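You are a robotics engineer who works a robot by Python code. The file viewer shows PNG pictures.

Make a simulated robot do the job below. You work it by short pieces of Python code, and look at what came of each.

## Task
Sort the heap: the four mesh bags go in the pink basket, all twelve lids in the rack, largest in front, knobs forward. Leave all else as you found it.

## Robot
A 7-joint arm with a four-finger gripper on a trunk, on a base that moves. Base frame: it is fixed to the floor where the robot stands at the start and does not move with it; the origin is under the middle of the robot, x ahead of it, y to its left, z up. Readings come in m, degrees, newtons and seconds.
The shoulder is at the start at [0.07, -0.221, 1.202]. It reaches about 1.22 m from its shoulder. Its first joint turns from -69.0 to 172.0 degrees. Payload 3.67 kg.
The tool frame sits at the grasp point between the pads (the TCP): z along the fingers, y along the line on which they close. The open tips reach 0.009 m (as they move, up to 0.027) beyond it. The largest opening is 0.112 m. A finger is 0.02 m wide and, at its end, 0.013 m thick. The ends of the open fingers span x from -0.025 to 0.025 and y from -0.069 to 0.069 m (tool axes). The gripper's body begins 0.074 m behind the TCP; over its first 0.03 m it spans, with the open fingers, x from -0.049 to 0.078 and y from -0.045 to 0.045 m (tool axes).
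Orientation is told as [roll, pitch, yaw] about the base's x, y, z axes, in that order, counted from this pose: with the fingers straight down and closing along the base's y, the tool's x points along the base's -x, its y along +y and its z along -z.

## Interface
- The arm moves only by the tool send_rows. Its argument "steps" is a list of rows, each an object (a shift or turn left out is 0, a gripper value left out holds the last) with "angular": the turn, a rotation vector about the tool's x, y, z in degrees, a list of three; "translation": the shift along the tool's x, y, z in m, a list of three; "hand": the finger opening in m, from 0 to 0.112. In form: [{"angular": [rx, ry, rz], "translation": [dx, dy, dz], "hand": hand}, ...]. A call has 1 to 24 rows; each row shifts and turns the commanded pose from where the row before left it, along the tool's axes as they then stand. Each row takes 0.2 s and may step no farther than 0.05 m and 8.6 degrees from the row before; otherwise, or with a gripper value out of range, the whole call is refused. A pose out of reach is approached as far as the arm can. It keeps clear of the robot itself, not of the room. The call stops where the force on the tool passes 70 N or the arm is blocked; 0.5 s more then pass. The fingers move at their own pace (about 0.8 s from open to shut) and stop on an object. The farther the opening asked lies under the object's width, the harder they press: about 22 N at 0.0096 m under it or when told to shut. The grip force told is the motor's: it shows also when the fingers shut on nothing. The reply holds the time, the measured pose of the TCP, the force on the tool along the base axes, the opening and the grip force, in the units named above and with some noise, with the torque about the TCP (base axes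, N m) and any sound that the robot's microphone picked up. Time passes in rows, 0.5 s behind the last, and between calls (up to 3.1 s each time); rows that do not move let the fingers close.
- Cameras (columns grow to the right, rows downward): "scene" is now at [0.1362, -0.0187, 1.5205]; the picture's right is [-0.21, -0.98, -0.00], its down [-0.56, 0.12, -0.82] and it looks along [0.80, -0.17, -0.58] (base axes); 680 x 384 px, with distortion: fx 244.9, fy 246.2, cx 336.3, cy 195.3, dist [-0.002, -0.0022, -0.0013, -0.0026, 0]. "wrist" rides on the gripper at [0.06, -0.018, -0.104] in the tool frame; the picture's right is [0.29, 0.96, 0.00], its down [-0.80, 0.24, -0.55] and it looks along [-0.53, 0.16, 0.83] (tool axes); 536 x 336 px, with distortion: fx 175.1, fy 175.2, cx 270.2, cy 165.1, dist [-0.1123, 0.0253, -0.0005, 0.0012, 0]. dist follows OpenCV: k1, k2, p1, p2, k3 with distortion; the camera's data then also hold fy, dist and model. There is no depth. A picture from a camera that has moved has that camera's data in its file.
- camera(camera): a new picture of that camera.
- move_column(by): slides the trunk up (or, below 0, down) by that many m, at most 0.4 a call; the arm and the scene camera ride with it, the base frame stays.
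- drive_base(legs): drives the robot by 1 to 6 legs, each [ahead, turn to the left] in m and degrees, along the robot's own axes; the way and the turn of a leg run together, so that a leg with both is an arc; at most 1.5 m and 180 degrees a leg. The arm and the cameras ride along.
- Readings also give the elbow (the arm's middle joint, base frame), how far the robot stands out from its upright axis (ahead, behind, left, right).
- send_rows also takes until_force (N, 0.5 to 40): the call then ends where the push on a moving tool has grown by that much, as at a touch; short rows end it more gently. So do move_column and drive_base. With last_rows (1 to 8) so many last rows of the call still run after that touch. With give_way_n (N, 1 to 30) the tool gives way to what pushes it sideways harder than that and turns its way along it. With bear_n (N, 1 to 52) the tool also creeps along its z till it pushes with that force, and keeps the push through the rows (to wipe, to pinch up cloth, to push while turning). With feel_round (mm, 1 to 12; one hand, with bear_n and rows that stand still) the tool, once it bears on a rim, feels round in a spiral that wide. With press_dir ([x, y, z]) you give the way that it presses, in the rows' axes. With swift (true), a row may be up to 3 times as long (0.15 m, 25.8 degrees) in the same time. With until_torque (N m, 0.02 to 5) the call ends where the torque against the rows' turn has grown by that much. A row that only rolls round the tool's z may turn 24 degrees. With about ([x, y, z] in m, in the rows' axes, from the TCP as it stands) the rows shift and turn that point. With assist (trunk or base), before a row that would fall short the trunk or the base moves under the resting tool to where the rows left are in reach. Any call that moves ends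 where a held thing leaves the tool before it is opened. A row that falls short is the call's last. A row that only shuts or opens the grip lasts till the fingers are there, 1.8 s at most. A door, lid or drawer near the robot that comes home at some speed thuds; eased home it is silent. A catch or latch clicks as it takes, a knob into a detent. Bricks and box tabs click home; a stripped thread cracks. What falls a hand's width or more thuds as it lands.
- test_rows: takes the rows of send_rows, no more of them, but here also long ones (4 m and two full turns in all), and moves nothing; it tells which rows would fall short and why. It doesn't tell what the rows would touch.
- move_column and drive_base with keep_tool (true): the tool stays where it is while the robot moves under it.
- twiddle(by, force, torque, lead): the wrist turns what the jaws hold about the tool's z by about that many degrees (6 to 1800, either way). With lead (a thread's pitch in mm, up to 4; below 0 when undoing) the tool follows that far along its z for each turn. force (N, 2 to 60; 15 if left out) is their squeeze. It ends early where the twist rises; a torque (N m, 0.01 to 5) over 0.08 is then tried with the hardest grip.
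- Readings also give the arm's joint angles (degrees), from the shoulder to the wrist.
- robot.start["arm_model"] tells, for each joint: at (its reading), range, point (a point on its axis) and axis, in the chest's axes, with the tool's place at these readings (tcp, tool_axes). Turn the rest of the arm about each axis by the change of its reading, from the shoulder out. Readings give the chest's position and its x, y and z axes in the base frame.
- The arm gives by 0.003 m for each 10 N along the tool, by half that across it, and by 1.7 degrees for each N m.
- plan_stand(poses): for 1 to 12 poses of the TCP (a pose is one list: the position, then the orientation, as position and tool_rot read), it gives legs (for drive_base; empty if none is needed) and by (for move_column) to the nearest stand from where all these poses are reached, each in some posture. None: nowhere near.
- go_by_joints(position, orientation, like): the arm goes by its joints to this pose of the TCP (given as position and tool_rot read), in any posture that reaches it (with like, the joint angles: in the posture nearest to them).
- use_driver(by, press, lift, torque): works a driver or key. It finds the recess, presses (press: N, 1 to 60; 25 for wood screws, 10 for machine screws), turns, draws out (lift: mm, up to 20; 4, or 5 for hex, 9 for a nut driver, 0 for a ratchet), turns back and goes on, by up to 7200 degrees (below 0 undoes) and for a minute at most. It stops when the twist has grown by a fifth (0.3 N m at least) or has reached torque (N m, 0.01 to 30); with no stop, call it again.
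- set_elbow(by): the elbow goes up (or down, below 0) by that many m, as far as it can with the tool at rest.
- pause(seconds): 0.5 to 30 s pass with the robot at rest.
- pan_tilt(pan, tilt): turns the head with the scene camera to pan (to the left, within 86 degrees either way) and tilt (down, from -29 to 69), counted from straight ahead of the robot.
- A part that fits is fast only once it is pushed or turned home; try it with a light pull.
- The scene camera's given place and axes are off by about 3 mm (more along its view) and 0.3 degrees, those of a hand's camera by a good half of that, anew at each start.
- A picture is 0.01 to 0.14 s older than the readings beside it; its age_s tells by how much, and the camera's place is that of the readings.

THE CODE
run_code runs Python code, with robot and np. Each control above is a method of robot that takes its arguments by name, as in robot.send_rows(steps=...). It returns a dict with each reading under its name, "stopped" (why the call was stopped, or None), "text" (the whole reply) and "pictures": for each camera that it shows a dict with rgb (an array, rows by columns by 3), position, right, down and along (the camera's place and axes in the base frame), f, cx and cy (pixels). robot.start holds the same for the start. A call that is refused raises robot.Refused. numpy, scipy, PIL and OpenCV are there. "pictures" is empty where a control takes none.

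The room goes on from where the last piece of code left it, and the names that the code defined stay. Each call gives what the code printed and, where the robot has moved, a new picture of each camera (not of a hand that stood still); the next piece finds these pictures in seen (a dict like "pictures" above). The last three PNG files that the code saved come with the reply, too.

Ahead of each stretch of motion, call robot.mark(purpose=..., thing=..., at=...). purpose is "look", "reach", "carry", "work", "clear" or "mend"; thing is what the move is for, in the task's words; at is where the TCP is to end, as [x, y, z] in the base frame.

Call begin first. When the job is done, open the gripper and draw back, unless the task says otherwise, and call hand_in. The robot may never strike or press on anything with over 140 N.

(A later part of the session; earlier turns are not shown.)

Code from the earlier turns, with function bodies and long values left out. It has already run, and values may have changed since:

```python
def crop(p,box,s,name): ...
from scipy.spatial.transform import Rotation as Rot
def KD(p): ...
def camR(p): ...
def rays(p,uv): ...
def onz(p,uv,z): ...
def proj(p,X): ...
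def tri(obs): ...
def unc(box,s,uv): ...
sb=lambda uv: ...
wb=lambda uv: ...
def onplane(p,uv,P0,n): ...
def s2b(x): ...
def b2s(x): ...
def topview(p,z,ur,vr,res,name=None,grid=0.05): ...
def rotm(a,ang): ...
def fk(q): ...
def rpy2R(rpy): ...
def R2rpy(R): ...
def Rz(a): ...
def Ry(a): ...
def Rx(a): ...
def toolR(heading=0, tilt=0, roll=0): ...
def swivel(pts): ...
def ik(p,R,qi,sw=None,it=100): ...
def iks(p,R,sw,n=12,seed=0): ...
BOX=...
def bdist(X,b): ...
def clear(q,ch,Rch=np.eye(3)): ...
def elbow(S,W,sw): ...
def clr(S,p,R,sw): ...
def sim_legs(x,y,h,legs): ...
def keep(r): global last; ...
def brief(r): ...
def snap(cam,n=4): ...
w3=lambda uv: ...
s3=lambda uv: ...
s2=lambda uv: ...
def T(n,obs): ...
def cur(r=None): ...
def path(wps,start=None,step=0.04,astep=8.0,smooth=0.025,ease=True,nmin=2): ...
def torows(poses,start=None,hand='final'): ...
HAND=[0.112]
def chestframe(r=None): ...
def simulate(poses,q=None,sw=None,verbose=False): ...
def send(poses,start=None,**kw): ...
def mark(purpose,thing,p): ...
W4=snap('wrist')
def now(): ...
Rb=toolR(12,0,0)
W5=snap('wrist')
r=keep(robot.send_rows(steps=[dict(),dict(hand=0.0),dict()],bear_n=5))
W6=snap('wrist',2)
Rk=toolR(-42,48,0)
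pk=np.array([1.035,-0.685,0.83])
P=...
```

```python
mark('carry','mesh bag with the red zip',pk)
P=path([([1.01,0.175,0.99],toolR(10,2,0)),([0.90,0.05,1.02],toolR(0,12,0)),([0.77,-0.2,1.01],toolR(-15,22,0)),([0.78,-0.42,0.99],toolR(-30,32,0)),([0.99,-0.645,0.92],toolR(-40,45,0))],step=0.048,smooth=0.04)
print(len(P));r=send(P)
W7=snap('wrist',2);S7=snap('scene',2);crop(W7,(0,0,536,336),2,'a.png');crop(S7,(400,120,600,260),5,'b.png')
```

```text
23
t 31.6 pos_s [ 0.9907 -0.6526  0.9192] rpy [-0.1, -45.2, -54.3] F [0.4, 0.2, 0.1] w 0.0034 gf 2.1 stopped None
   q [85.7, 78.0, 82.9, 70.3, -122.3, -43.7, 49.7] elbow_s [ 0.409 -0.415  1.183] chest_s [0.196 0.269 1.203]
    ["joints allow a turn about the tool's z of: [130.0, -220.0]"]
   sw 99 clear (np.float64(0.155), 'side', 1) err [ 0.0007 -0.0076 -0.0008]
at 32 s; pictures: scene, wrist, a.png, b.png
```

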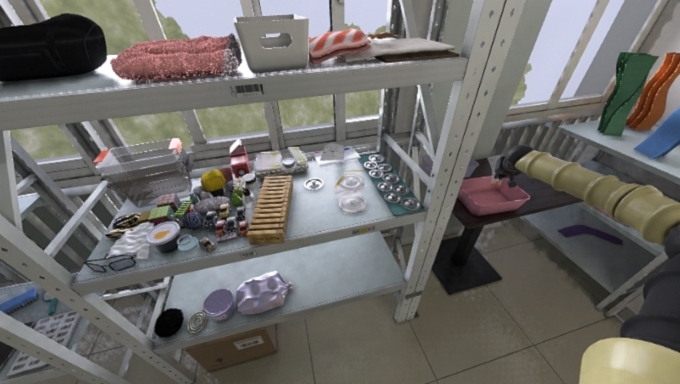

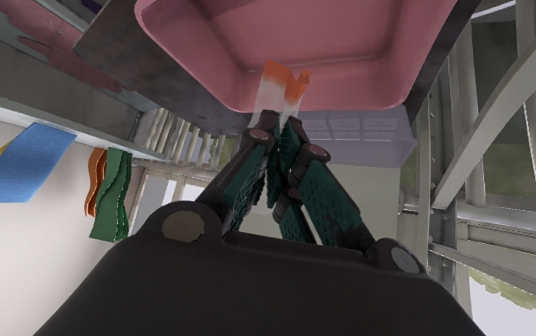

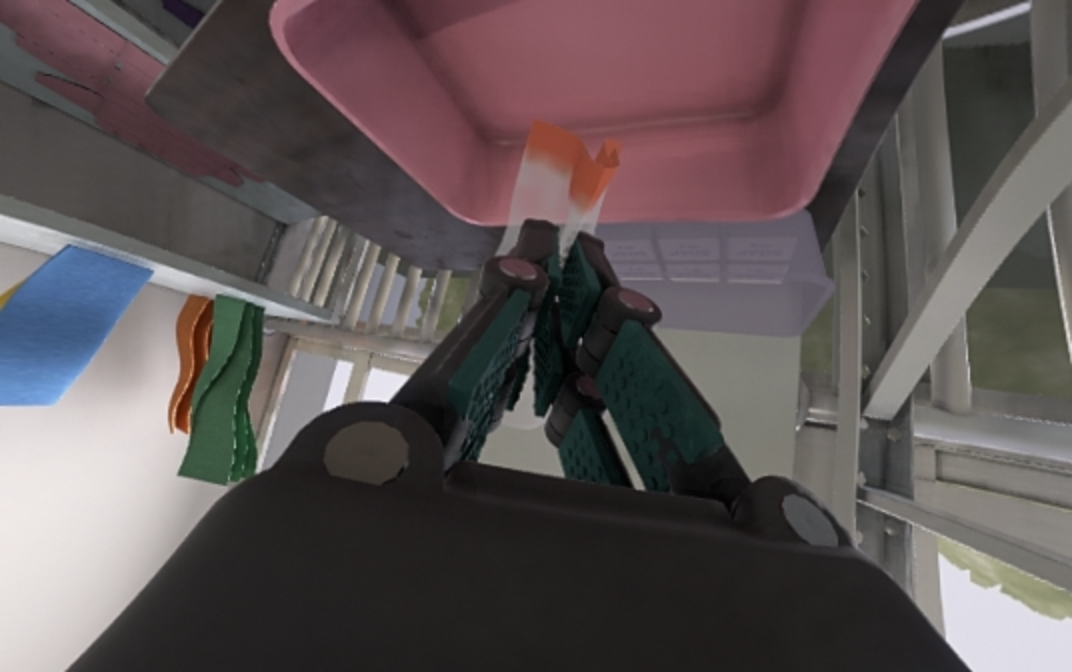

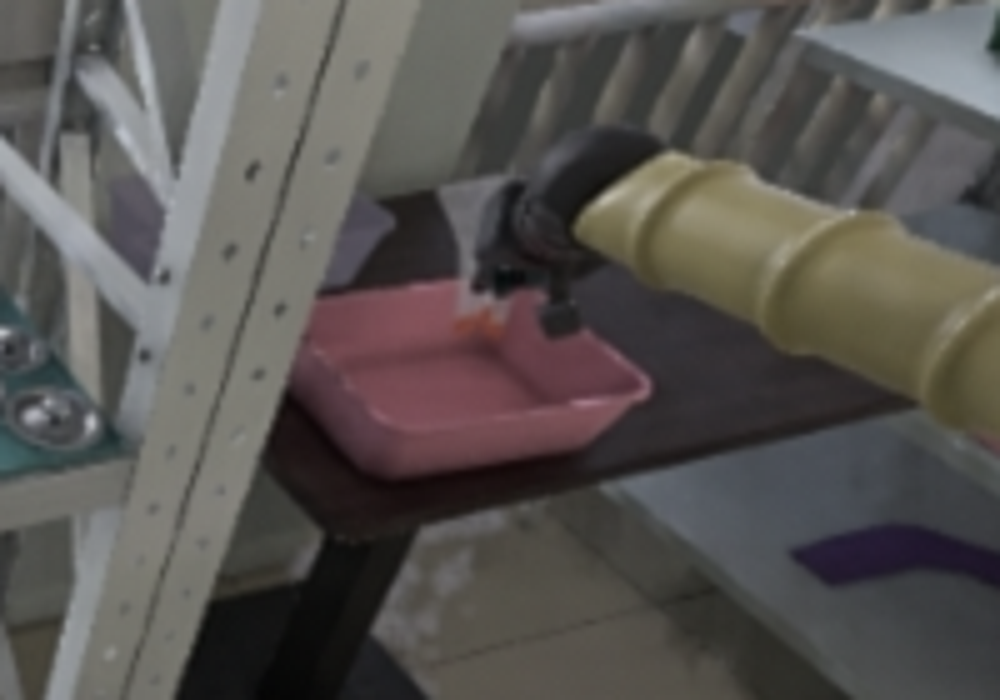

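```python
s7=lambda uv:unc((400,120),5,uv);w7=lambda uv:unc((0,0),2,uv)
T('FR',[(W7,w7((272,25))),(S7,s7((652,385)))])
print(b2s(onz(W7,[w7(x) for x in [(272,25),(480,224),(805,210),(905,5)]],0.78)))
Rk=toolR(-42,42,0);pk=np.array([1.035,-0.69,0.80])
P=path([([1.025,-0.68,0.86],toolR(-42,43,0)),(pk,Rk)],step=0.035);simulate(P)
print(robot.test_rows(steps=torows(P))['text'])
r=send(P)
W8=snap('wrist',1);S8=snap('scene',2);crop(S8,(400,120,600,260),5,'b.png')
```

```text
FR [ 0.9113 -0.7657  0.8267] [(-4.3, 4.8), (-1.2, 0.9)]
[[ 0.9186 -0.8203  0.78  ]
 [ 1.135  -0.8339  0.78  ]
 [ 1.1489 -0.5492  0.78  ]
 [ 1.0175 -0.5385  0.78  ]]
sim: n 6 end q [  77.   65.   81.   47. -109.  -34.   41.] sw 107 worst (np.float64(0.044), 'table', 2, 5)
every row is in reach
t 33.3 pos_s [ 1.0367 -0.6858  0.7986] rpy [0.1, -42.3, -56.5] F [0.1, 0.0, 0.3] w 0.0034 gf 2.6 stopped None
   q [76.5, 64.8, 80.5, 46.1, -108.0, -33.0, 40.7] elbow_s [ 0.511 -0.373  1.138] chest_s [0.195 0.274 1.203]
    ["joints allow a turn about the tool's z of: [140.0, -200.0]"]
   sw 108 clear (np.float64(0.042), 'table', 2) err [ 0.0017  0.0042 -0.0014]
at 33 s; pictures: scene, wrist, b.png
```

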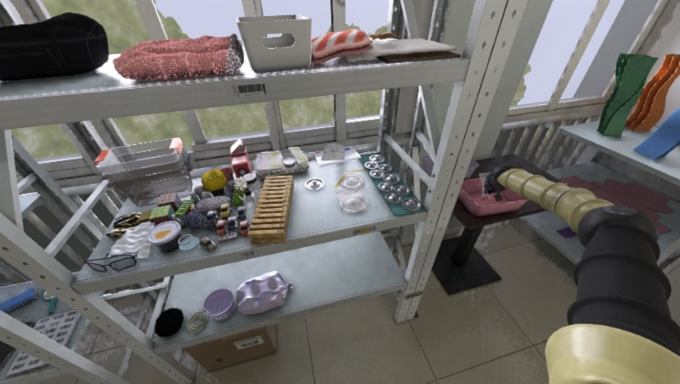

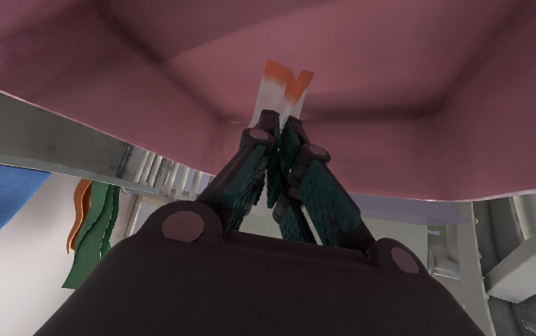

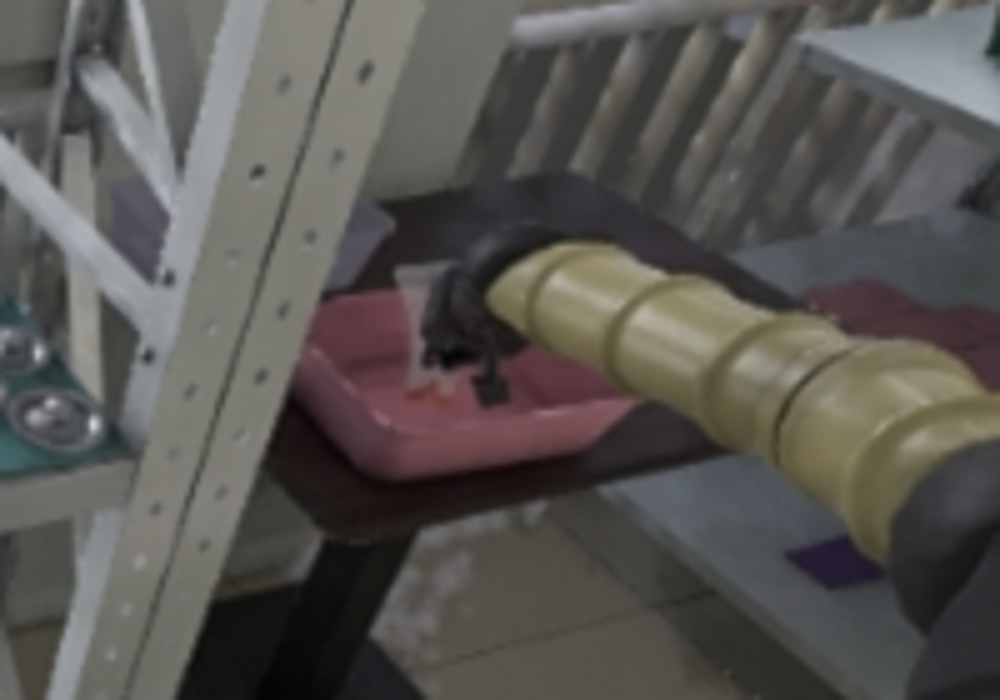

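```python
def enh(im,lo=None,hi=None):
    a=im.astype(float);lo=np.percentile(a,2) if lo is None else lo;hi=np.percentile(a,99.8) if hi is None else hi
    return np.clip((a-lo)/(hi-lo)*255,0,255).astype(np.uint8)
crop(enh(W4['rgb'],110,245),(30,0,200,200),6,'a.png')
crop(enh(W5['rgb'],110,255),(0,60,130,230),6,'b.png')
crop(enh(S8['rgb'],90,255),(300,145,430,225),10,'c.png')
```

```text
at 33 s; pictures: a.png, b.png, c.png
```

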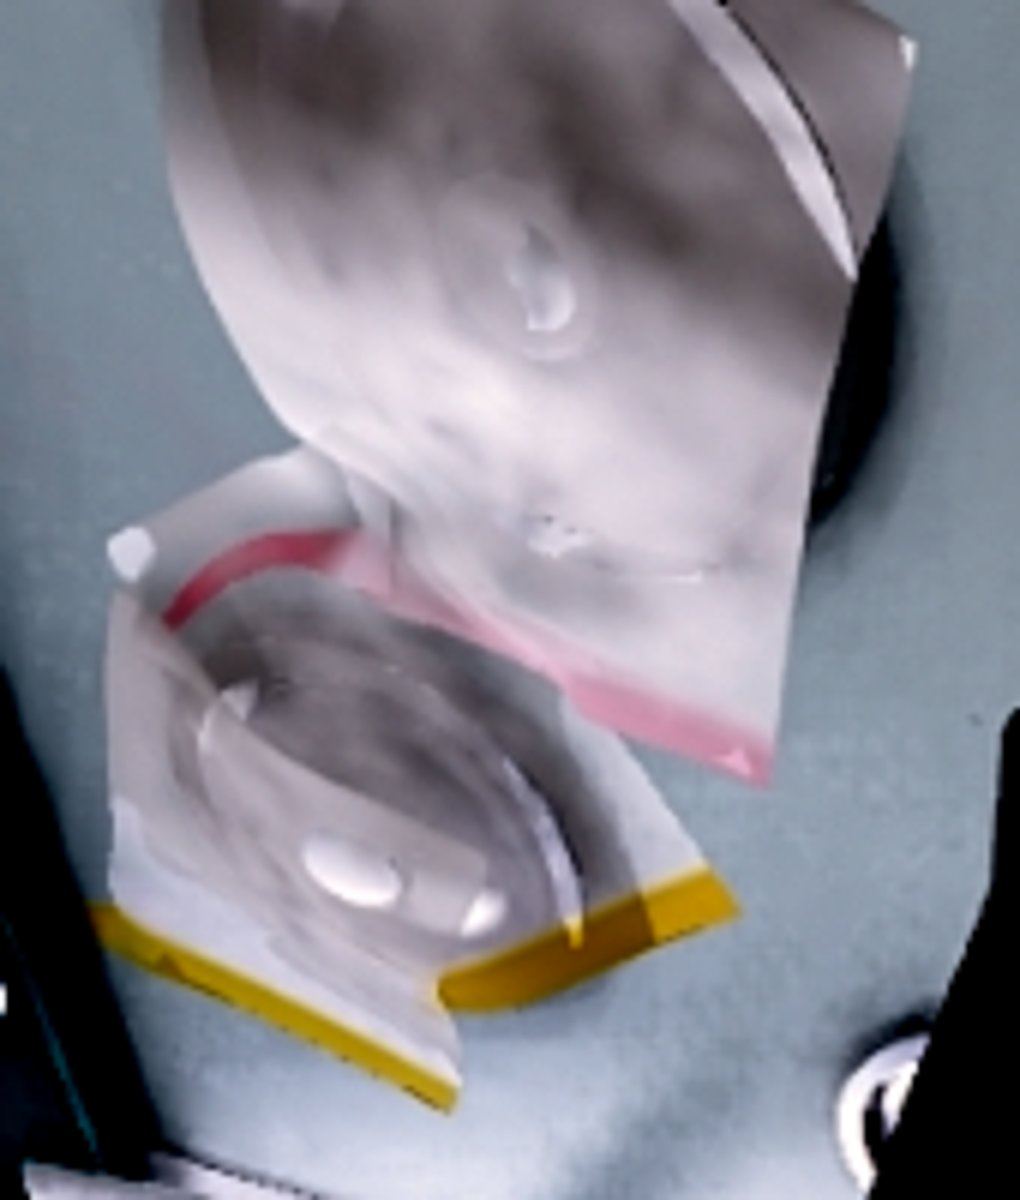

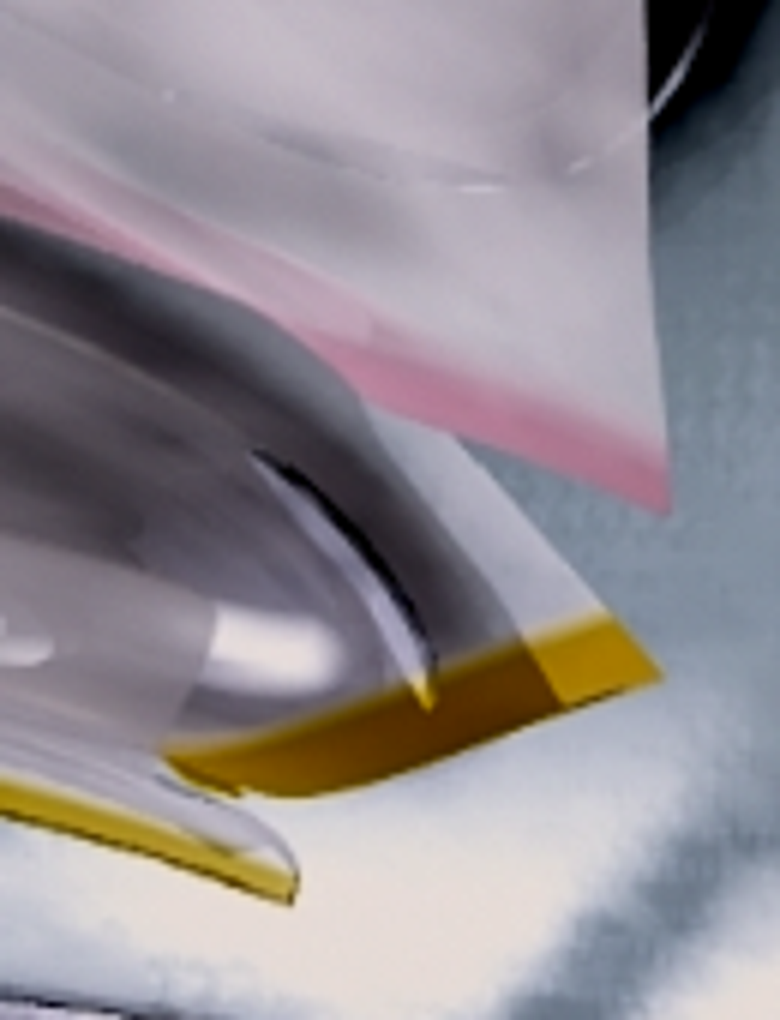

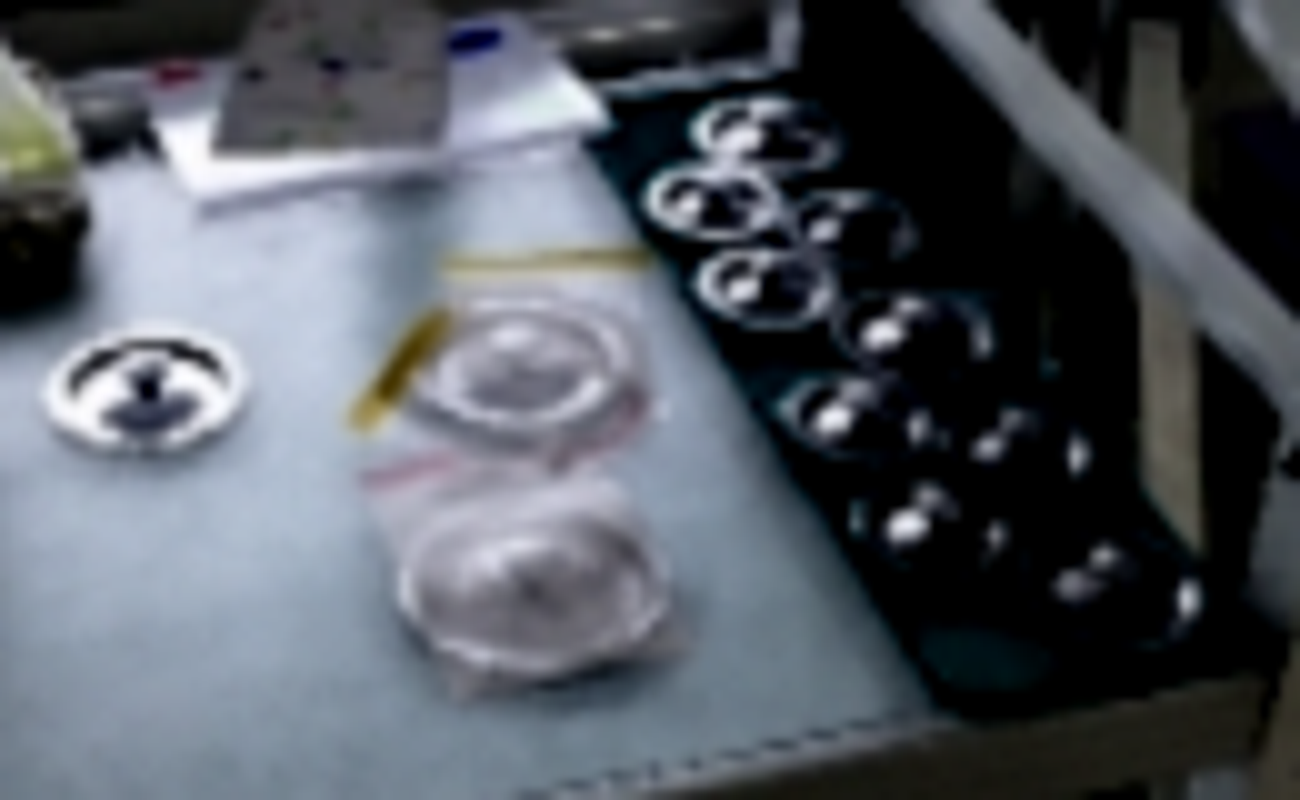

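```python
CMD=[None]
def send(poses,start=None,pre=(),post=(),**kw):
    start=start if start is not None else (CMD[0] if CMD[0] is not None else cur())
    h=HAND[0]
    for x in pre:
        if 'hand' in x: HAND[0]=x['hand']
    rows=list(pre)+torows(poses,start)+list(post);HAND[0]=h
    for i in range(0,len(rows),24):
        r=keep(robot.send_rows(steps=rows[i:i+24],**kw))
        for x in rows[i:i+24]:
            if 'hand' in x: HAND[0]=x['hand']
        if r['stopped']: break
    CMD[0]=None if (r['stopped'] or 'bear_n' in kw or 'give_way_n' in kw) else ((poses[-1][0],poses[-1][1]) if poses else start)
    tgt=poses[-1] if poses else start
    brief(r);print('   sw',round(swivel(fk(r['joint angles'])[2])),'clear',clear(r['joint angles'],*chestframe()),'err',(cur()[0]-tgt[0]).round(4),np.degrees(Rot.from_matrix(cur()[1]@tgt[1].T).as_rotvec()).round(1))
    return r
def here(): return CMD[0] if CMD[0] is not None else cur()
def plan(wps,**kw): return path(wps,start=here(),**kw)
mark('clear','mesh bag with the red zip',[1.0,-0.655,0.91])
P=plan([([1.0,-0.655,0.91],toolR(-40,42,0),0.05)],step=0.04)
P=[(p,R,0.05) for p,R,h in P]
r=send(P,pre=[dict(hand=0.05),dict()])
S9=snap('scene',2);crop(S9,(400,120,600,260),5,'b.png')
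```

```text
t 35.5 pos_s [ 0.9996 -0.6561  0.9097] rpy [-0.3, -41.7, -54.8] F [-0.7, -0.5, -0.4] w 0.0497 gf 0.1 stopped None
   q [85.7, 75.4, 82.1, 65.3, -116.2, -44.5, 44.9] elbow_s [ 0.432 -0.412  1.184] chest_s [0.195 0.274 1.204]
    ["joints allow a turn about the tool's z of: [130.0, -210.0]"]
   sw 100 clear (np.float64(0.153), 'table', 2) err [-0.0004 -0.0011 -0.0003] [ 0.   0.4 -0.4]
at 36 s; pictures: scene, wrist, b.png
```

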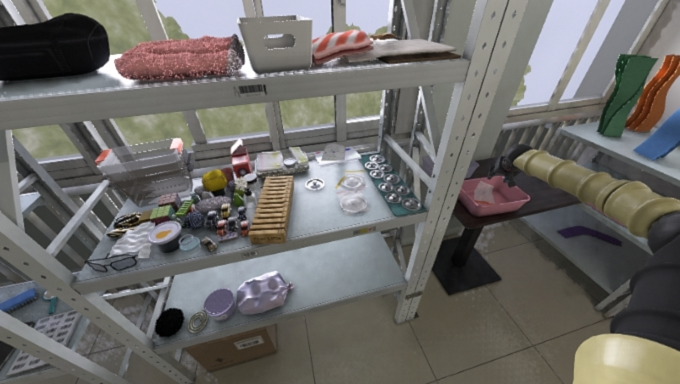

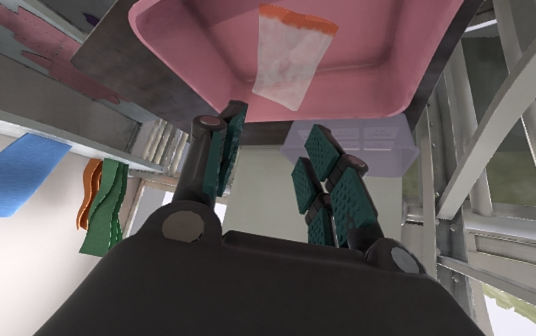

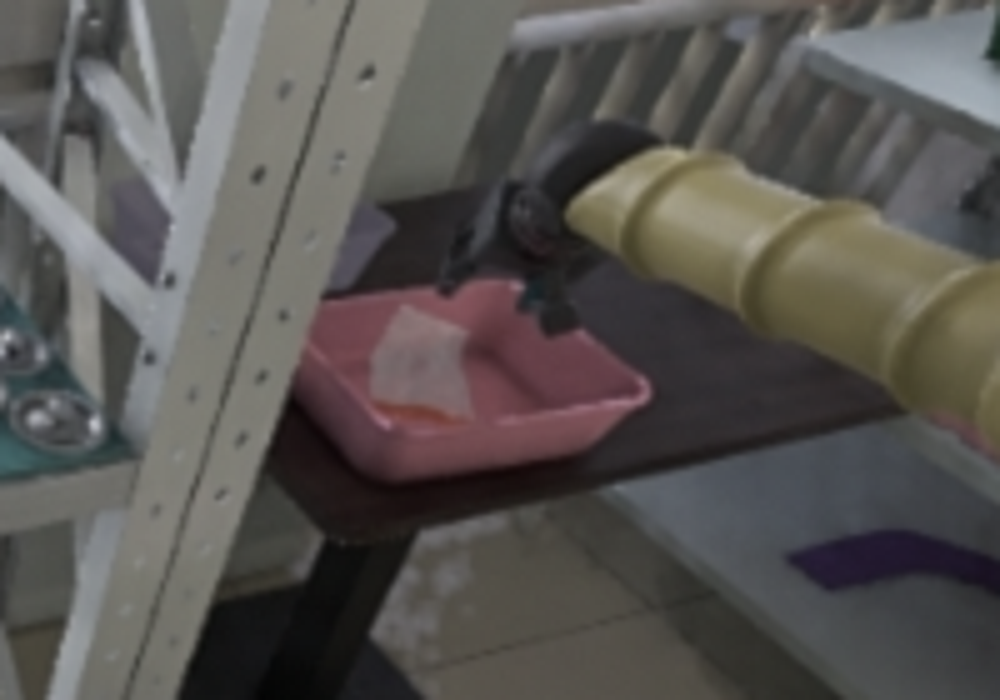

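```python
mark('reach','mesh bag with the pink zip',[1.06,0.03,0.935])
P=plan([([0.79,-0.43,0.99],toolR(-30,32,0)),([0.78,-0.2,1.01],toolR(-15,20,0)),([0.93,-0.03,1.02],toolR(-5,8,0)),([1.06,0.025,1.01],toolR(0,0,0),0.045)],step=0.048,smooth=0.04)
simulate(P);r=send(P)
W10=snap('wrist');crop(W10,(0,0,536,336),3,'a.png')
topview(W10,0.912,(0.9,1.3),(-0.25,0.2),0.0004,'b.png');
```

```text
sim: n 21 end q [ 93.  42.  89.  83. -89. -92.  42.] sw 91 worst (np.float64(0.038), 'side', 1, 19)
t 40.2 pos_s [1.0638 0.0274 1.0146] rpy [0.0, 0.5, -14.9] F [-0.3, 0.6, -0.4] w 0.0448 gf 0.0 stopped None
   q [91.8, 43.1, 90.7, 82.0, -88.6, -92.6, 39.3] elbow_s [ 0.668 -0.245  1.214] chest_s [0.194 0.303 1.204]
    ["joints allow a turn about the tool's z of: [130.0, -210.0]"]
   sw 89 clear (np.float64(0.05), 'side', 1) err [0.0038 0.0024 0.0046] [ 0.   0.5 -0.3]
at 40 s; pictures: scene, wrist, a.png, b.png
```

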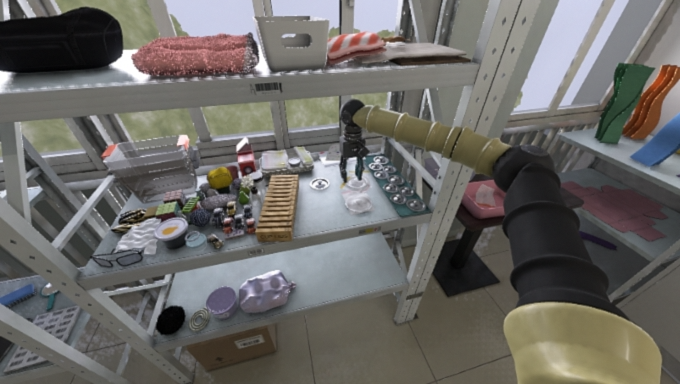

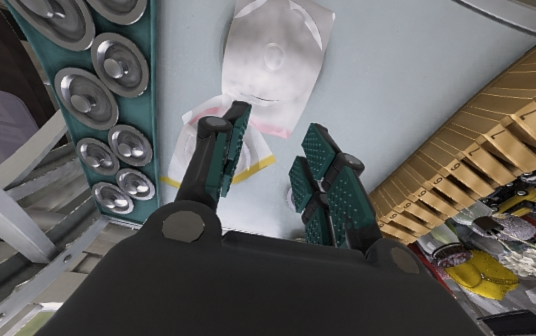

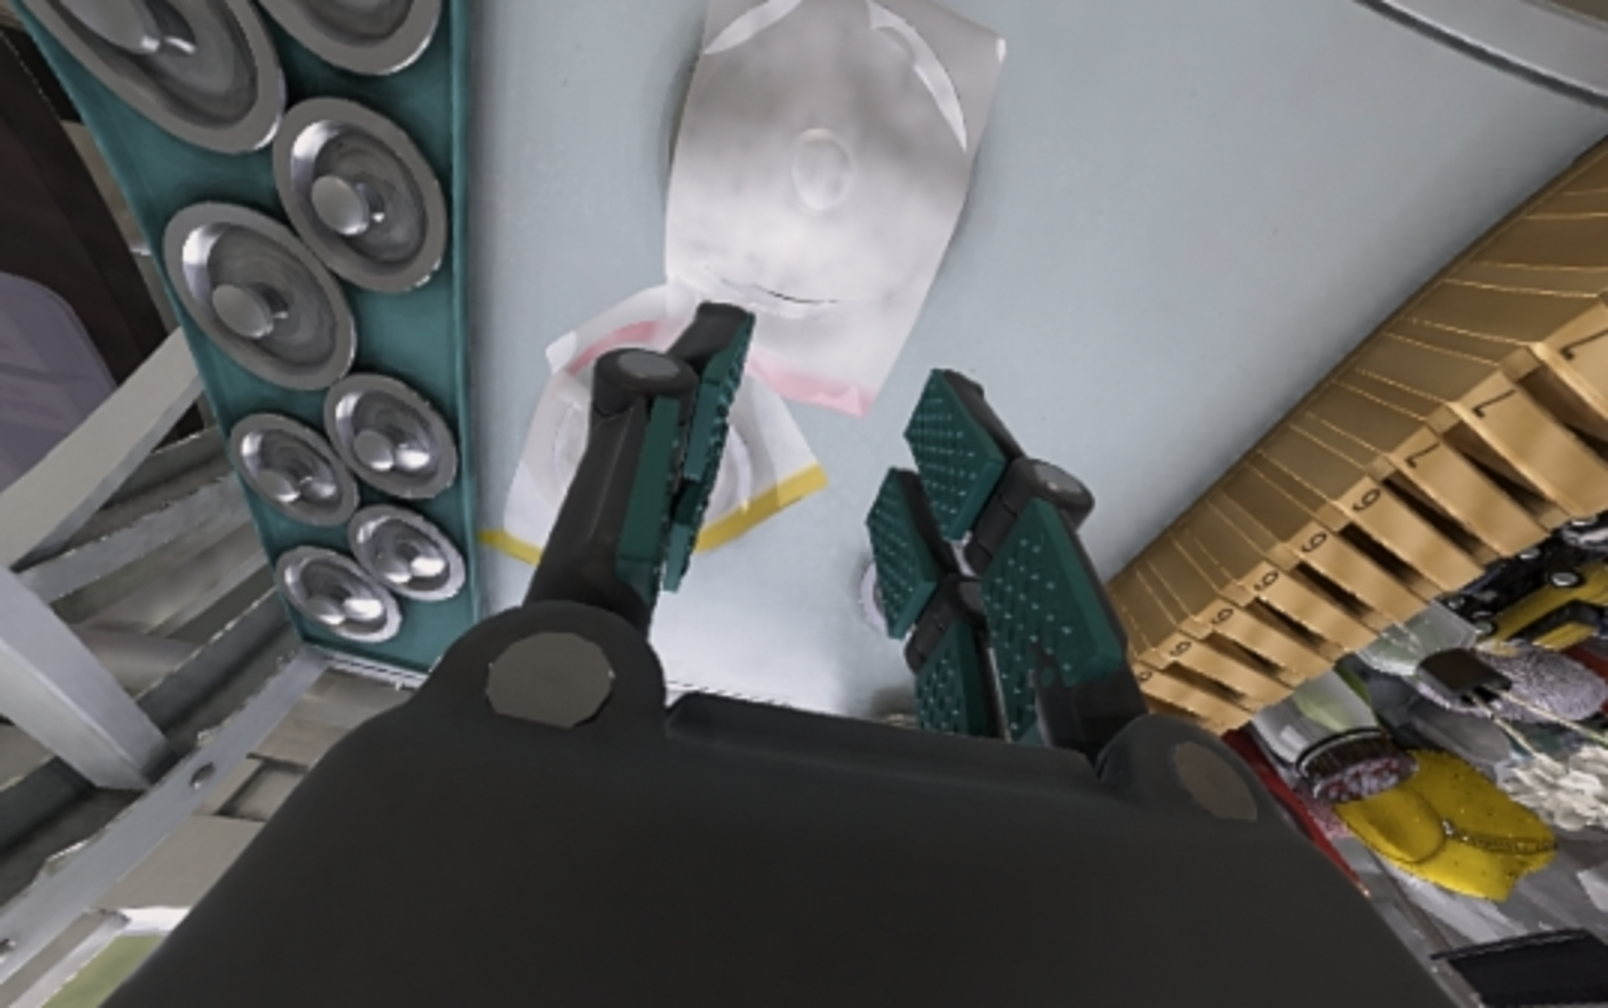

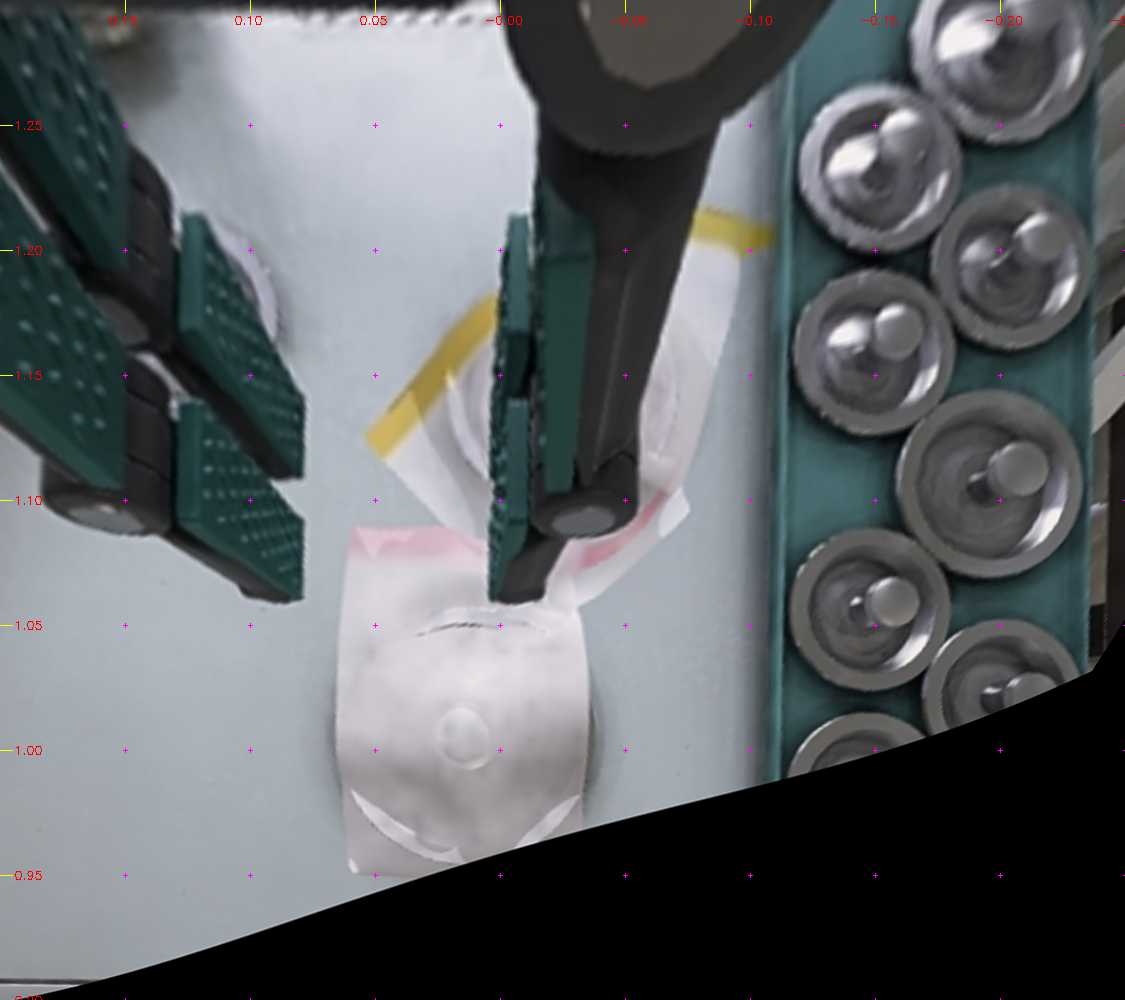

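```python
w10=lambda uv:unc((0,0),3,uv)
T('pink corner',[(W10,w10((865,417))),(W4,w10((474,393))),(W5,w10((335,436)))])
T('y1 corner',[(W10,w10((830,484))),(W4,w10((459,457))),(W5,w10((331,517)))])
T('y2 corner R',[(W10,w10((480,540))),(W4,w10((120,461)))])
T('y2 corner L',[(W5,w10((147,631))),(W4,w10((316,556)))])
T('knob10',[(W10,w10((821,168))),(W4,w10((352,138)))])
T('pink near L',[(W10,w10((1004,42))),(W4,w10((548,22)))])
crop(W10,(40,20,170,150),9,'a.png')
crop(W10,(60,110,170,225),9,'b.png')
```

```text
pink corner [1.0894 0.0604 0.9084] [(0.1, -0.7), (-0.8, 0.3), (1.1, 0.6)]
y1 corner [1.128  0.0564 0.9055] [(-0.1, -0.7), (-0.5, -0.0), (0.7, 1.0)]
y2 corner R [ 1.2158 -0.1137  0.9035] [(-0.0, -0.5), (-0.1, 0.6)]
y2 corner L [ 1.2291 -0.0147  0.9096] [(0.6, 0.4), (-0.3, -0.3)]
knob10 [1.0049 0.0144 0.9208] [(0.1, 0.8), (-0.3, -0.9)]
pink near L [0.9497 0.0609 0.9046] [(-0.0, 0.1), (-0.0, -0.1)]
at 40 s; pictures: a.png, b.png
```

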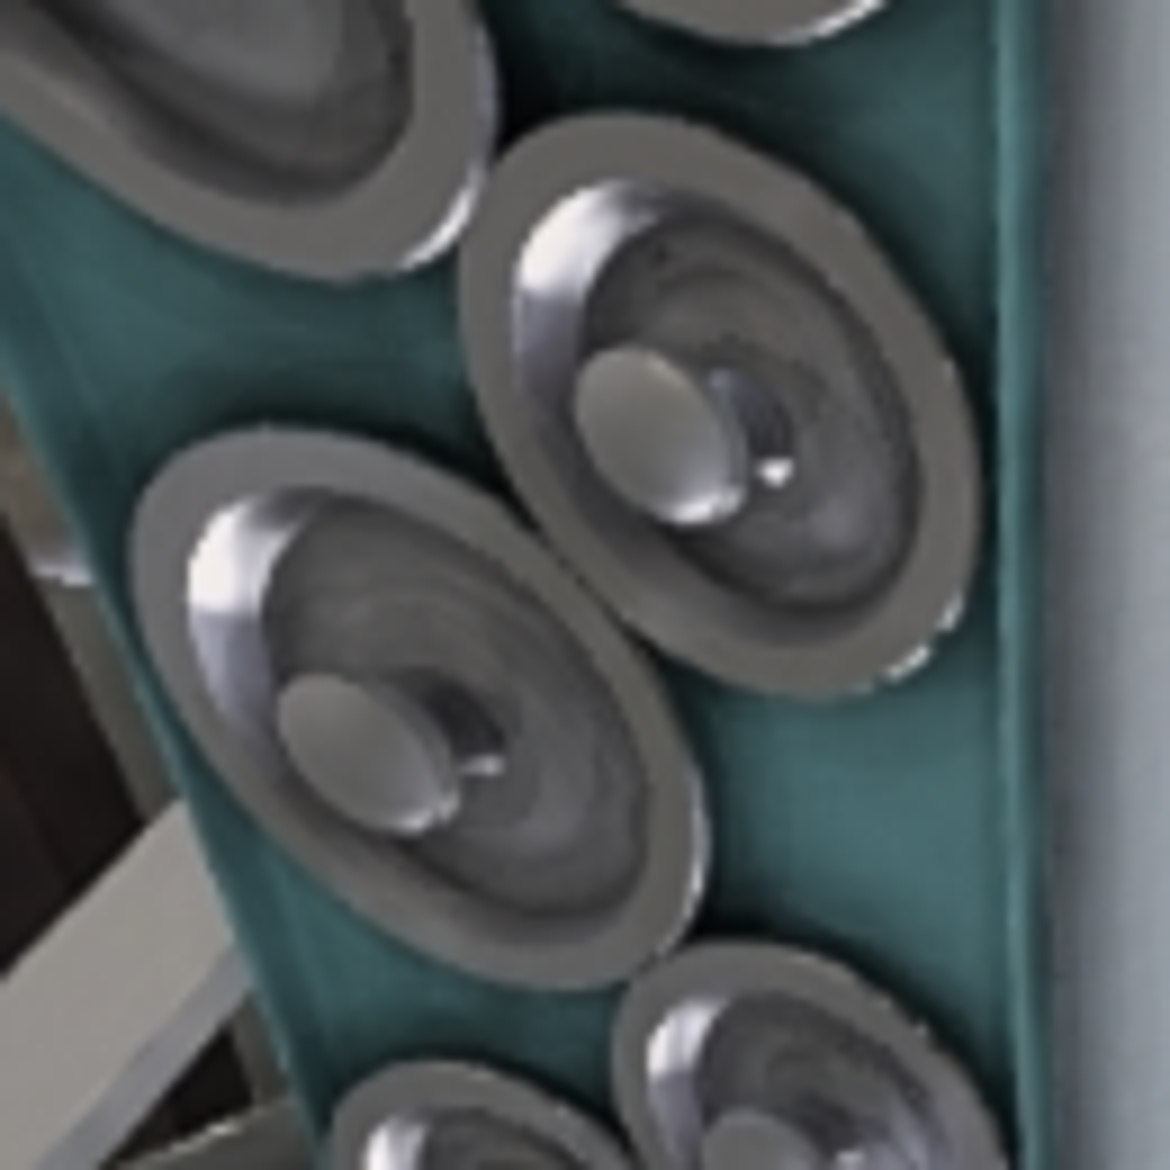

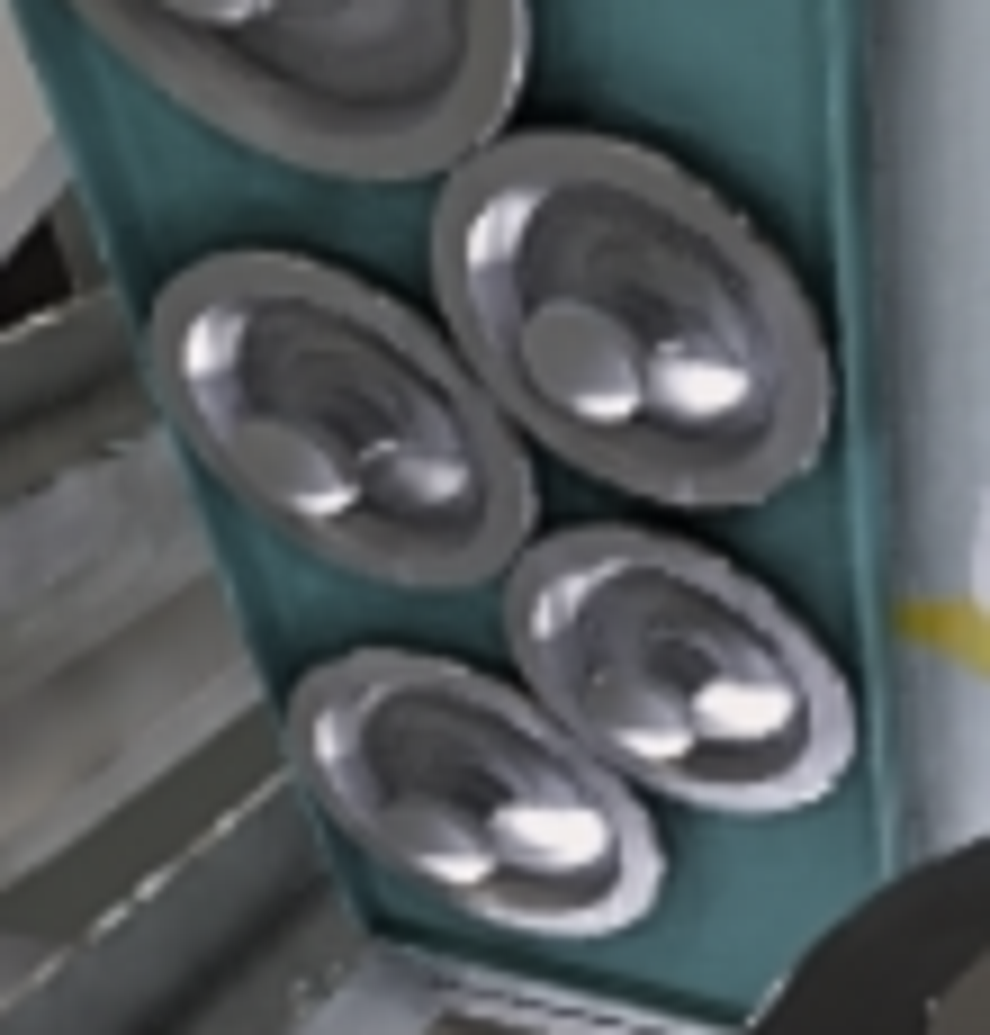

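```python
Rb=toolR(45,0,0);pb=np.array([1.080,0.047,0.934])
mark('reach','mesh bag with the pink zip',pb)
P=plan([([1.078,0.045,0.965],toolR(40,0,0),0.028),(pb,Rb,0.028)],step=0.02,smooth=0.01);simulate(P)
r=send(P)
W11=snap('wrist');crop(W11,(0,0,536,336),3,'a.png')
```

```text
sim: n 8 end q [ 87.  40.  89.  79. -92. -87.  -6.] sw 91 worst (np.float64(0.051), 'side', 1, 0)
t 42.7 pos_s [1.084  0.0505 0.9376] rpy [0.3, 0.0, 30.1] F [-0.9, 0.2, 0.0] w 0.0277 gf 0.1 stopped None
   q [87.8, 39.7, 88.8, 78.5, -90.9, -87.3, -5.9] elbow_s [ 0.691 -0.222  1.185] chest_s [0.195 0.303 1.201]
    ["joints allow a turn about the tool's z of: [170.0, -160.0]"]
   sw 91 clear (np.float64(0.06), 'side', 1) err [0.004  0.0035 0.0036] [ 0.2  0.2 -0.3]
at 43 s; pictures: scene, wrist, a.png
```

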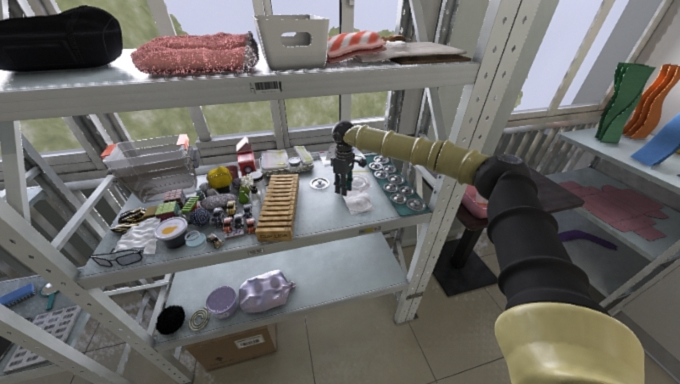

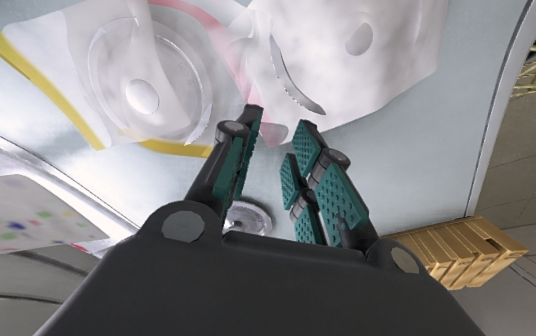

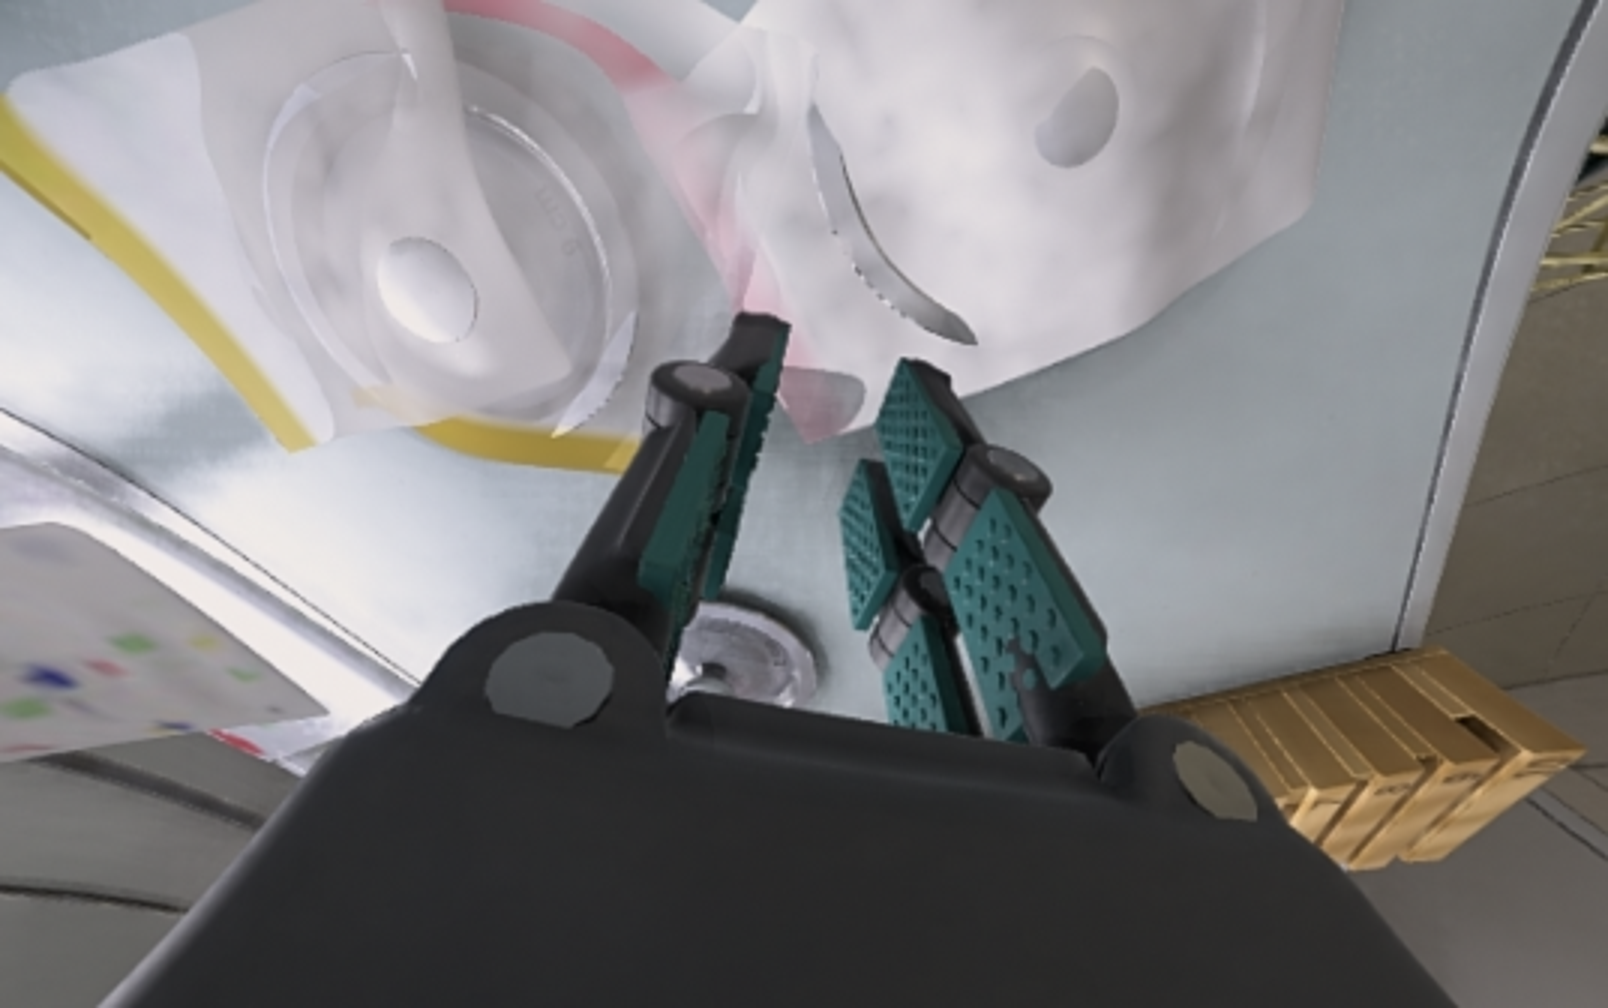

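```python
mark('work','mesh bag with the pink zip',[1.081,0.048,0.928])
r=send([],pre=[dict(translation=[0.004,0,0.005]),dict(),dict(hand=0.0),dict()],bear_n=5)
W12=snap('wrist',2);crop(W12,(150,40,400,220),5,'a.png')
```

```text
t 44.7 pos_s [1.082  0.0486 0.9272] rpy [0.2, 0.1, 30.1] F [0.4, 0.8, 5.5] w 0.0022 gf 21.2 stopped None
   q [87.5, 40.0, 88.1, 78.8, -91.0, -86.5, -5.8] elbow_s [ 0.687 -0.223  1.181] chest_s [0.195 0.304 1.201]
    ['mean force: [0.13, 0.06, 3.4]', "joints allow a turn about the tool's z of: [170.0, -160.0]"]
   sw 92 clear (np.float64(0.06), 'side', 1) err [ 0.002   0.0016 -0.0068] [ 0.1  0.2 -0.3]
at 45 s; pictures: scene, wrist, a.png
```

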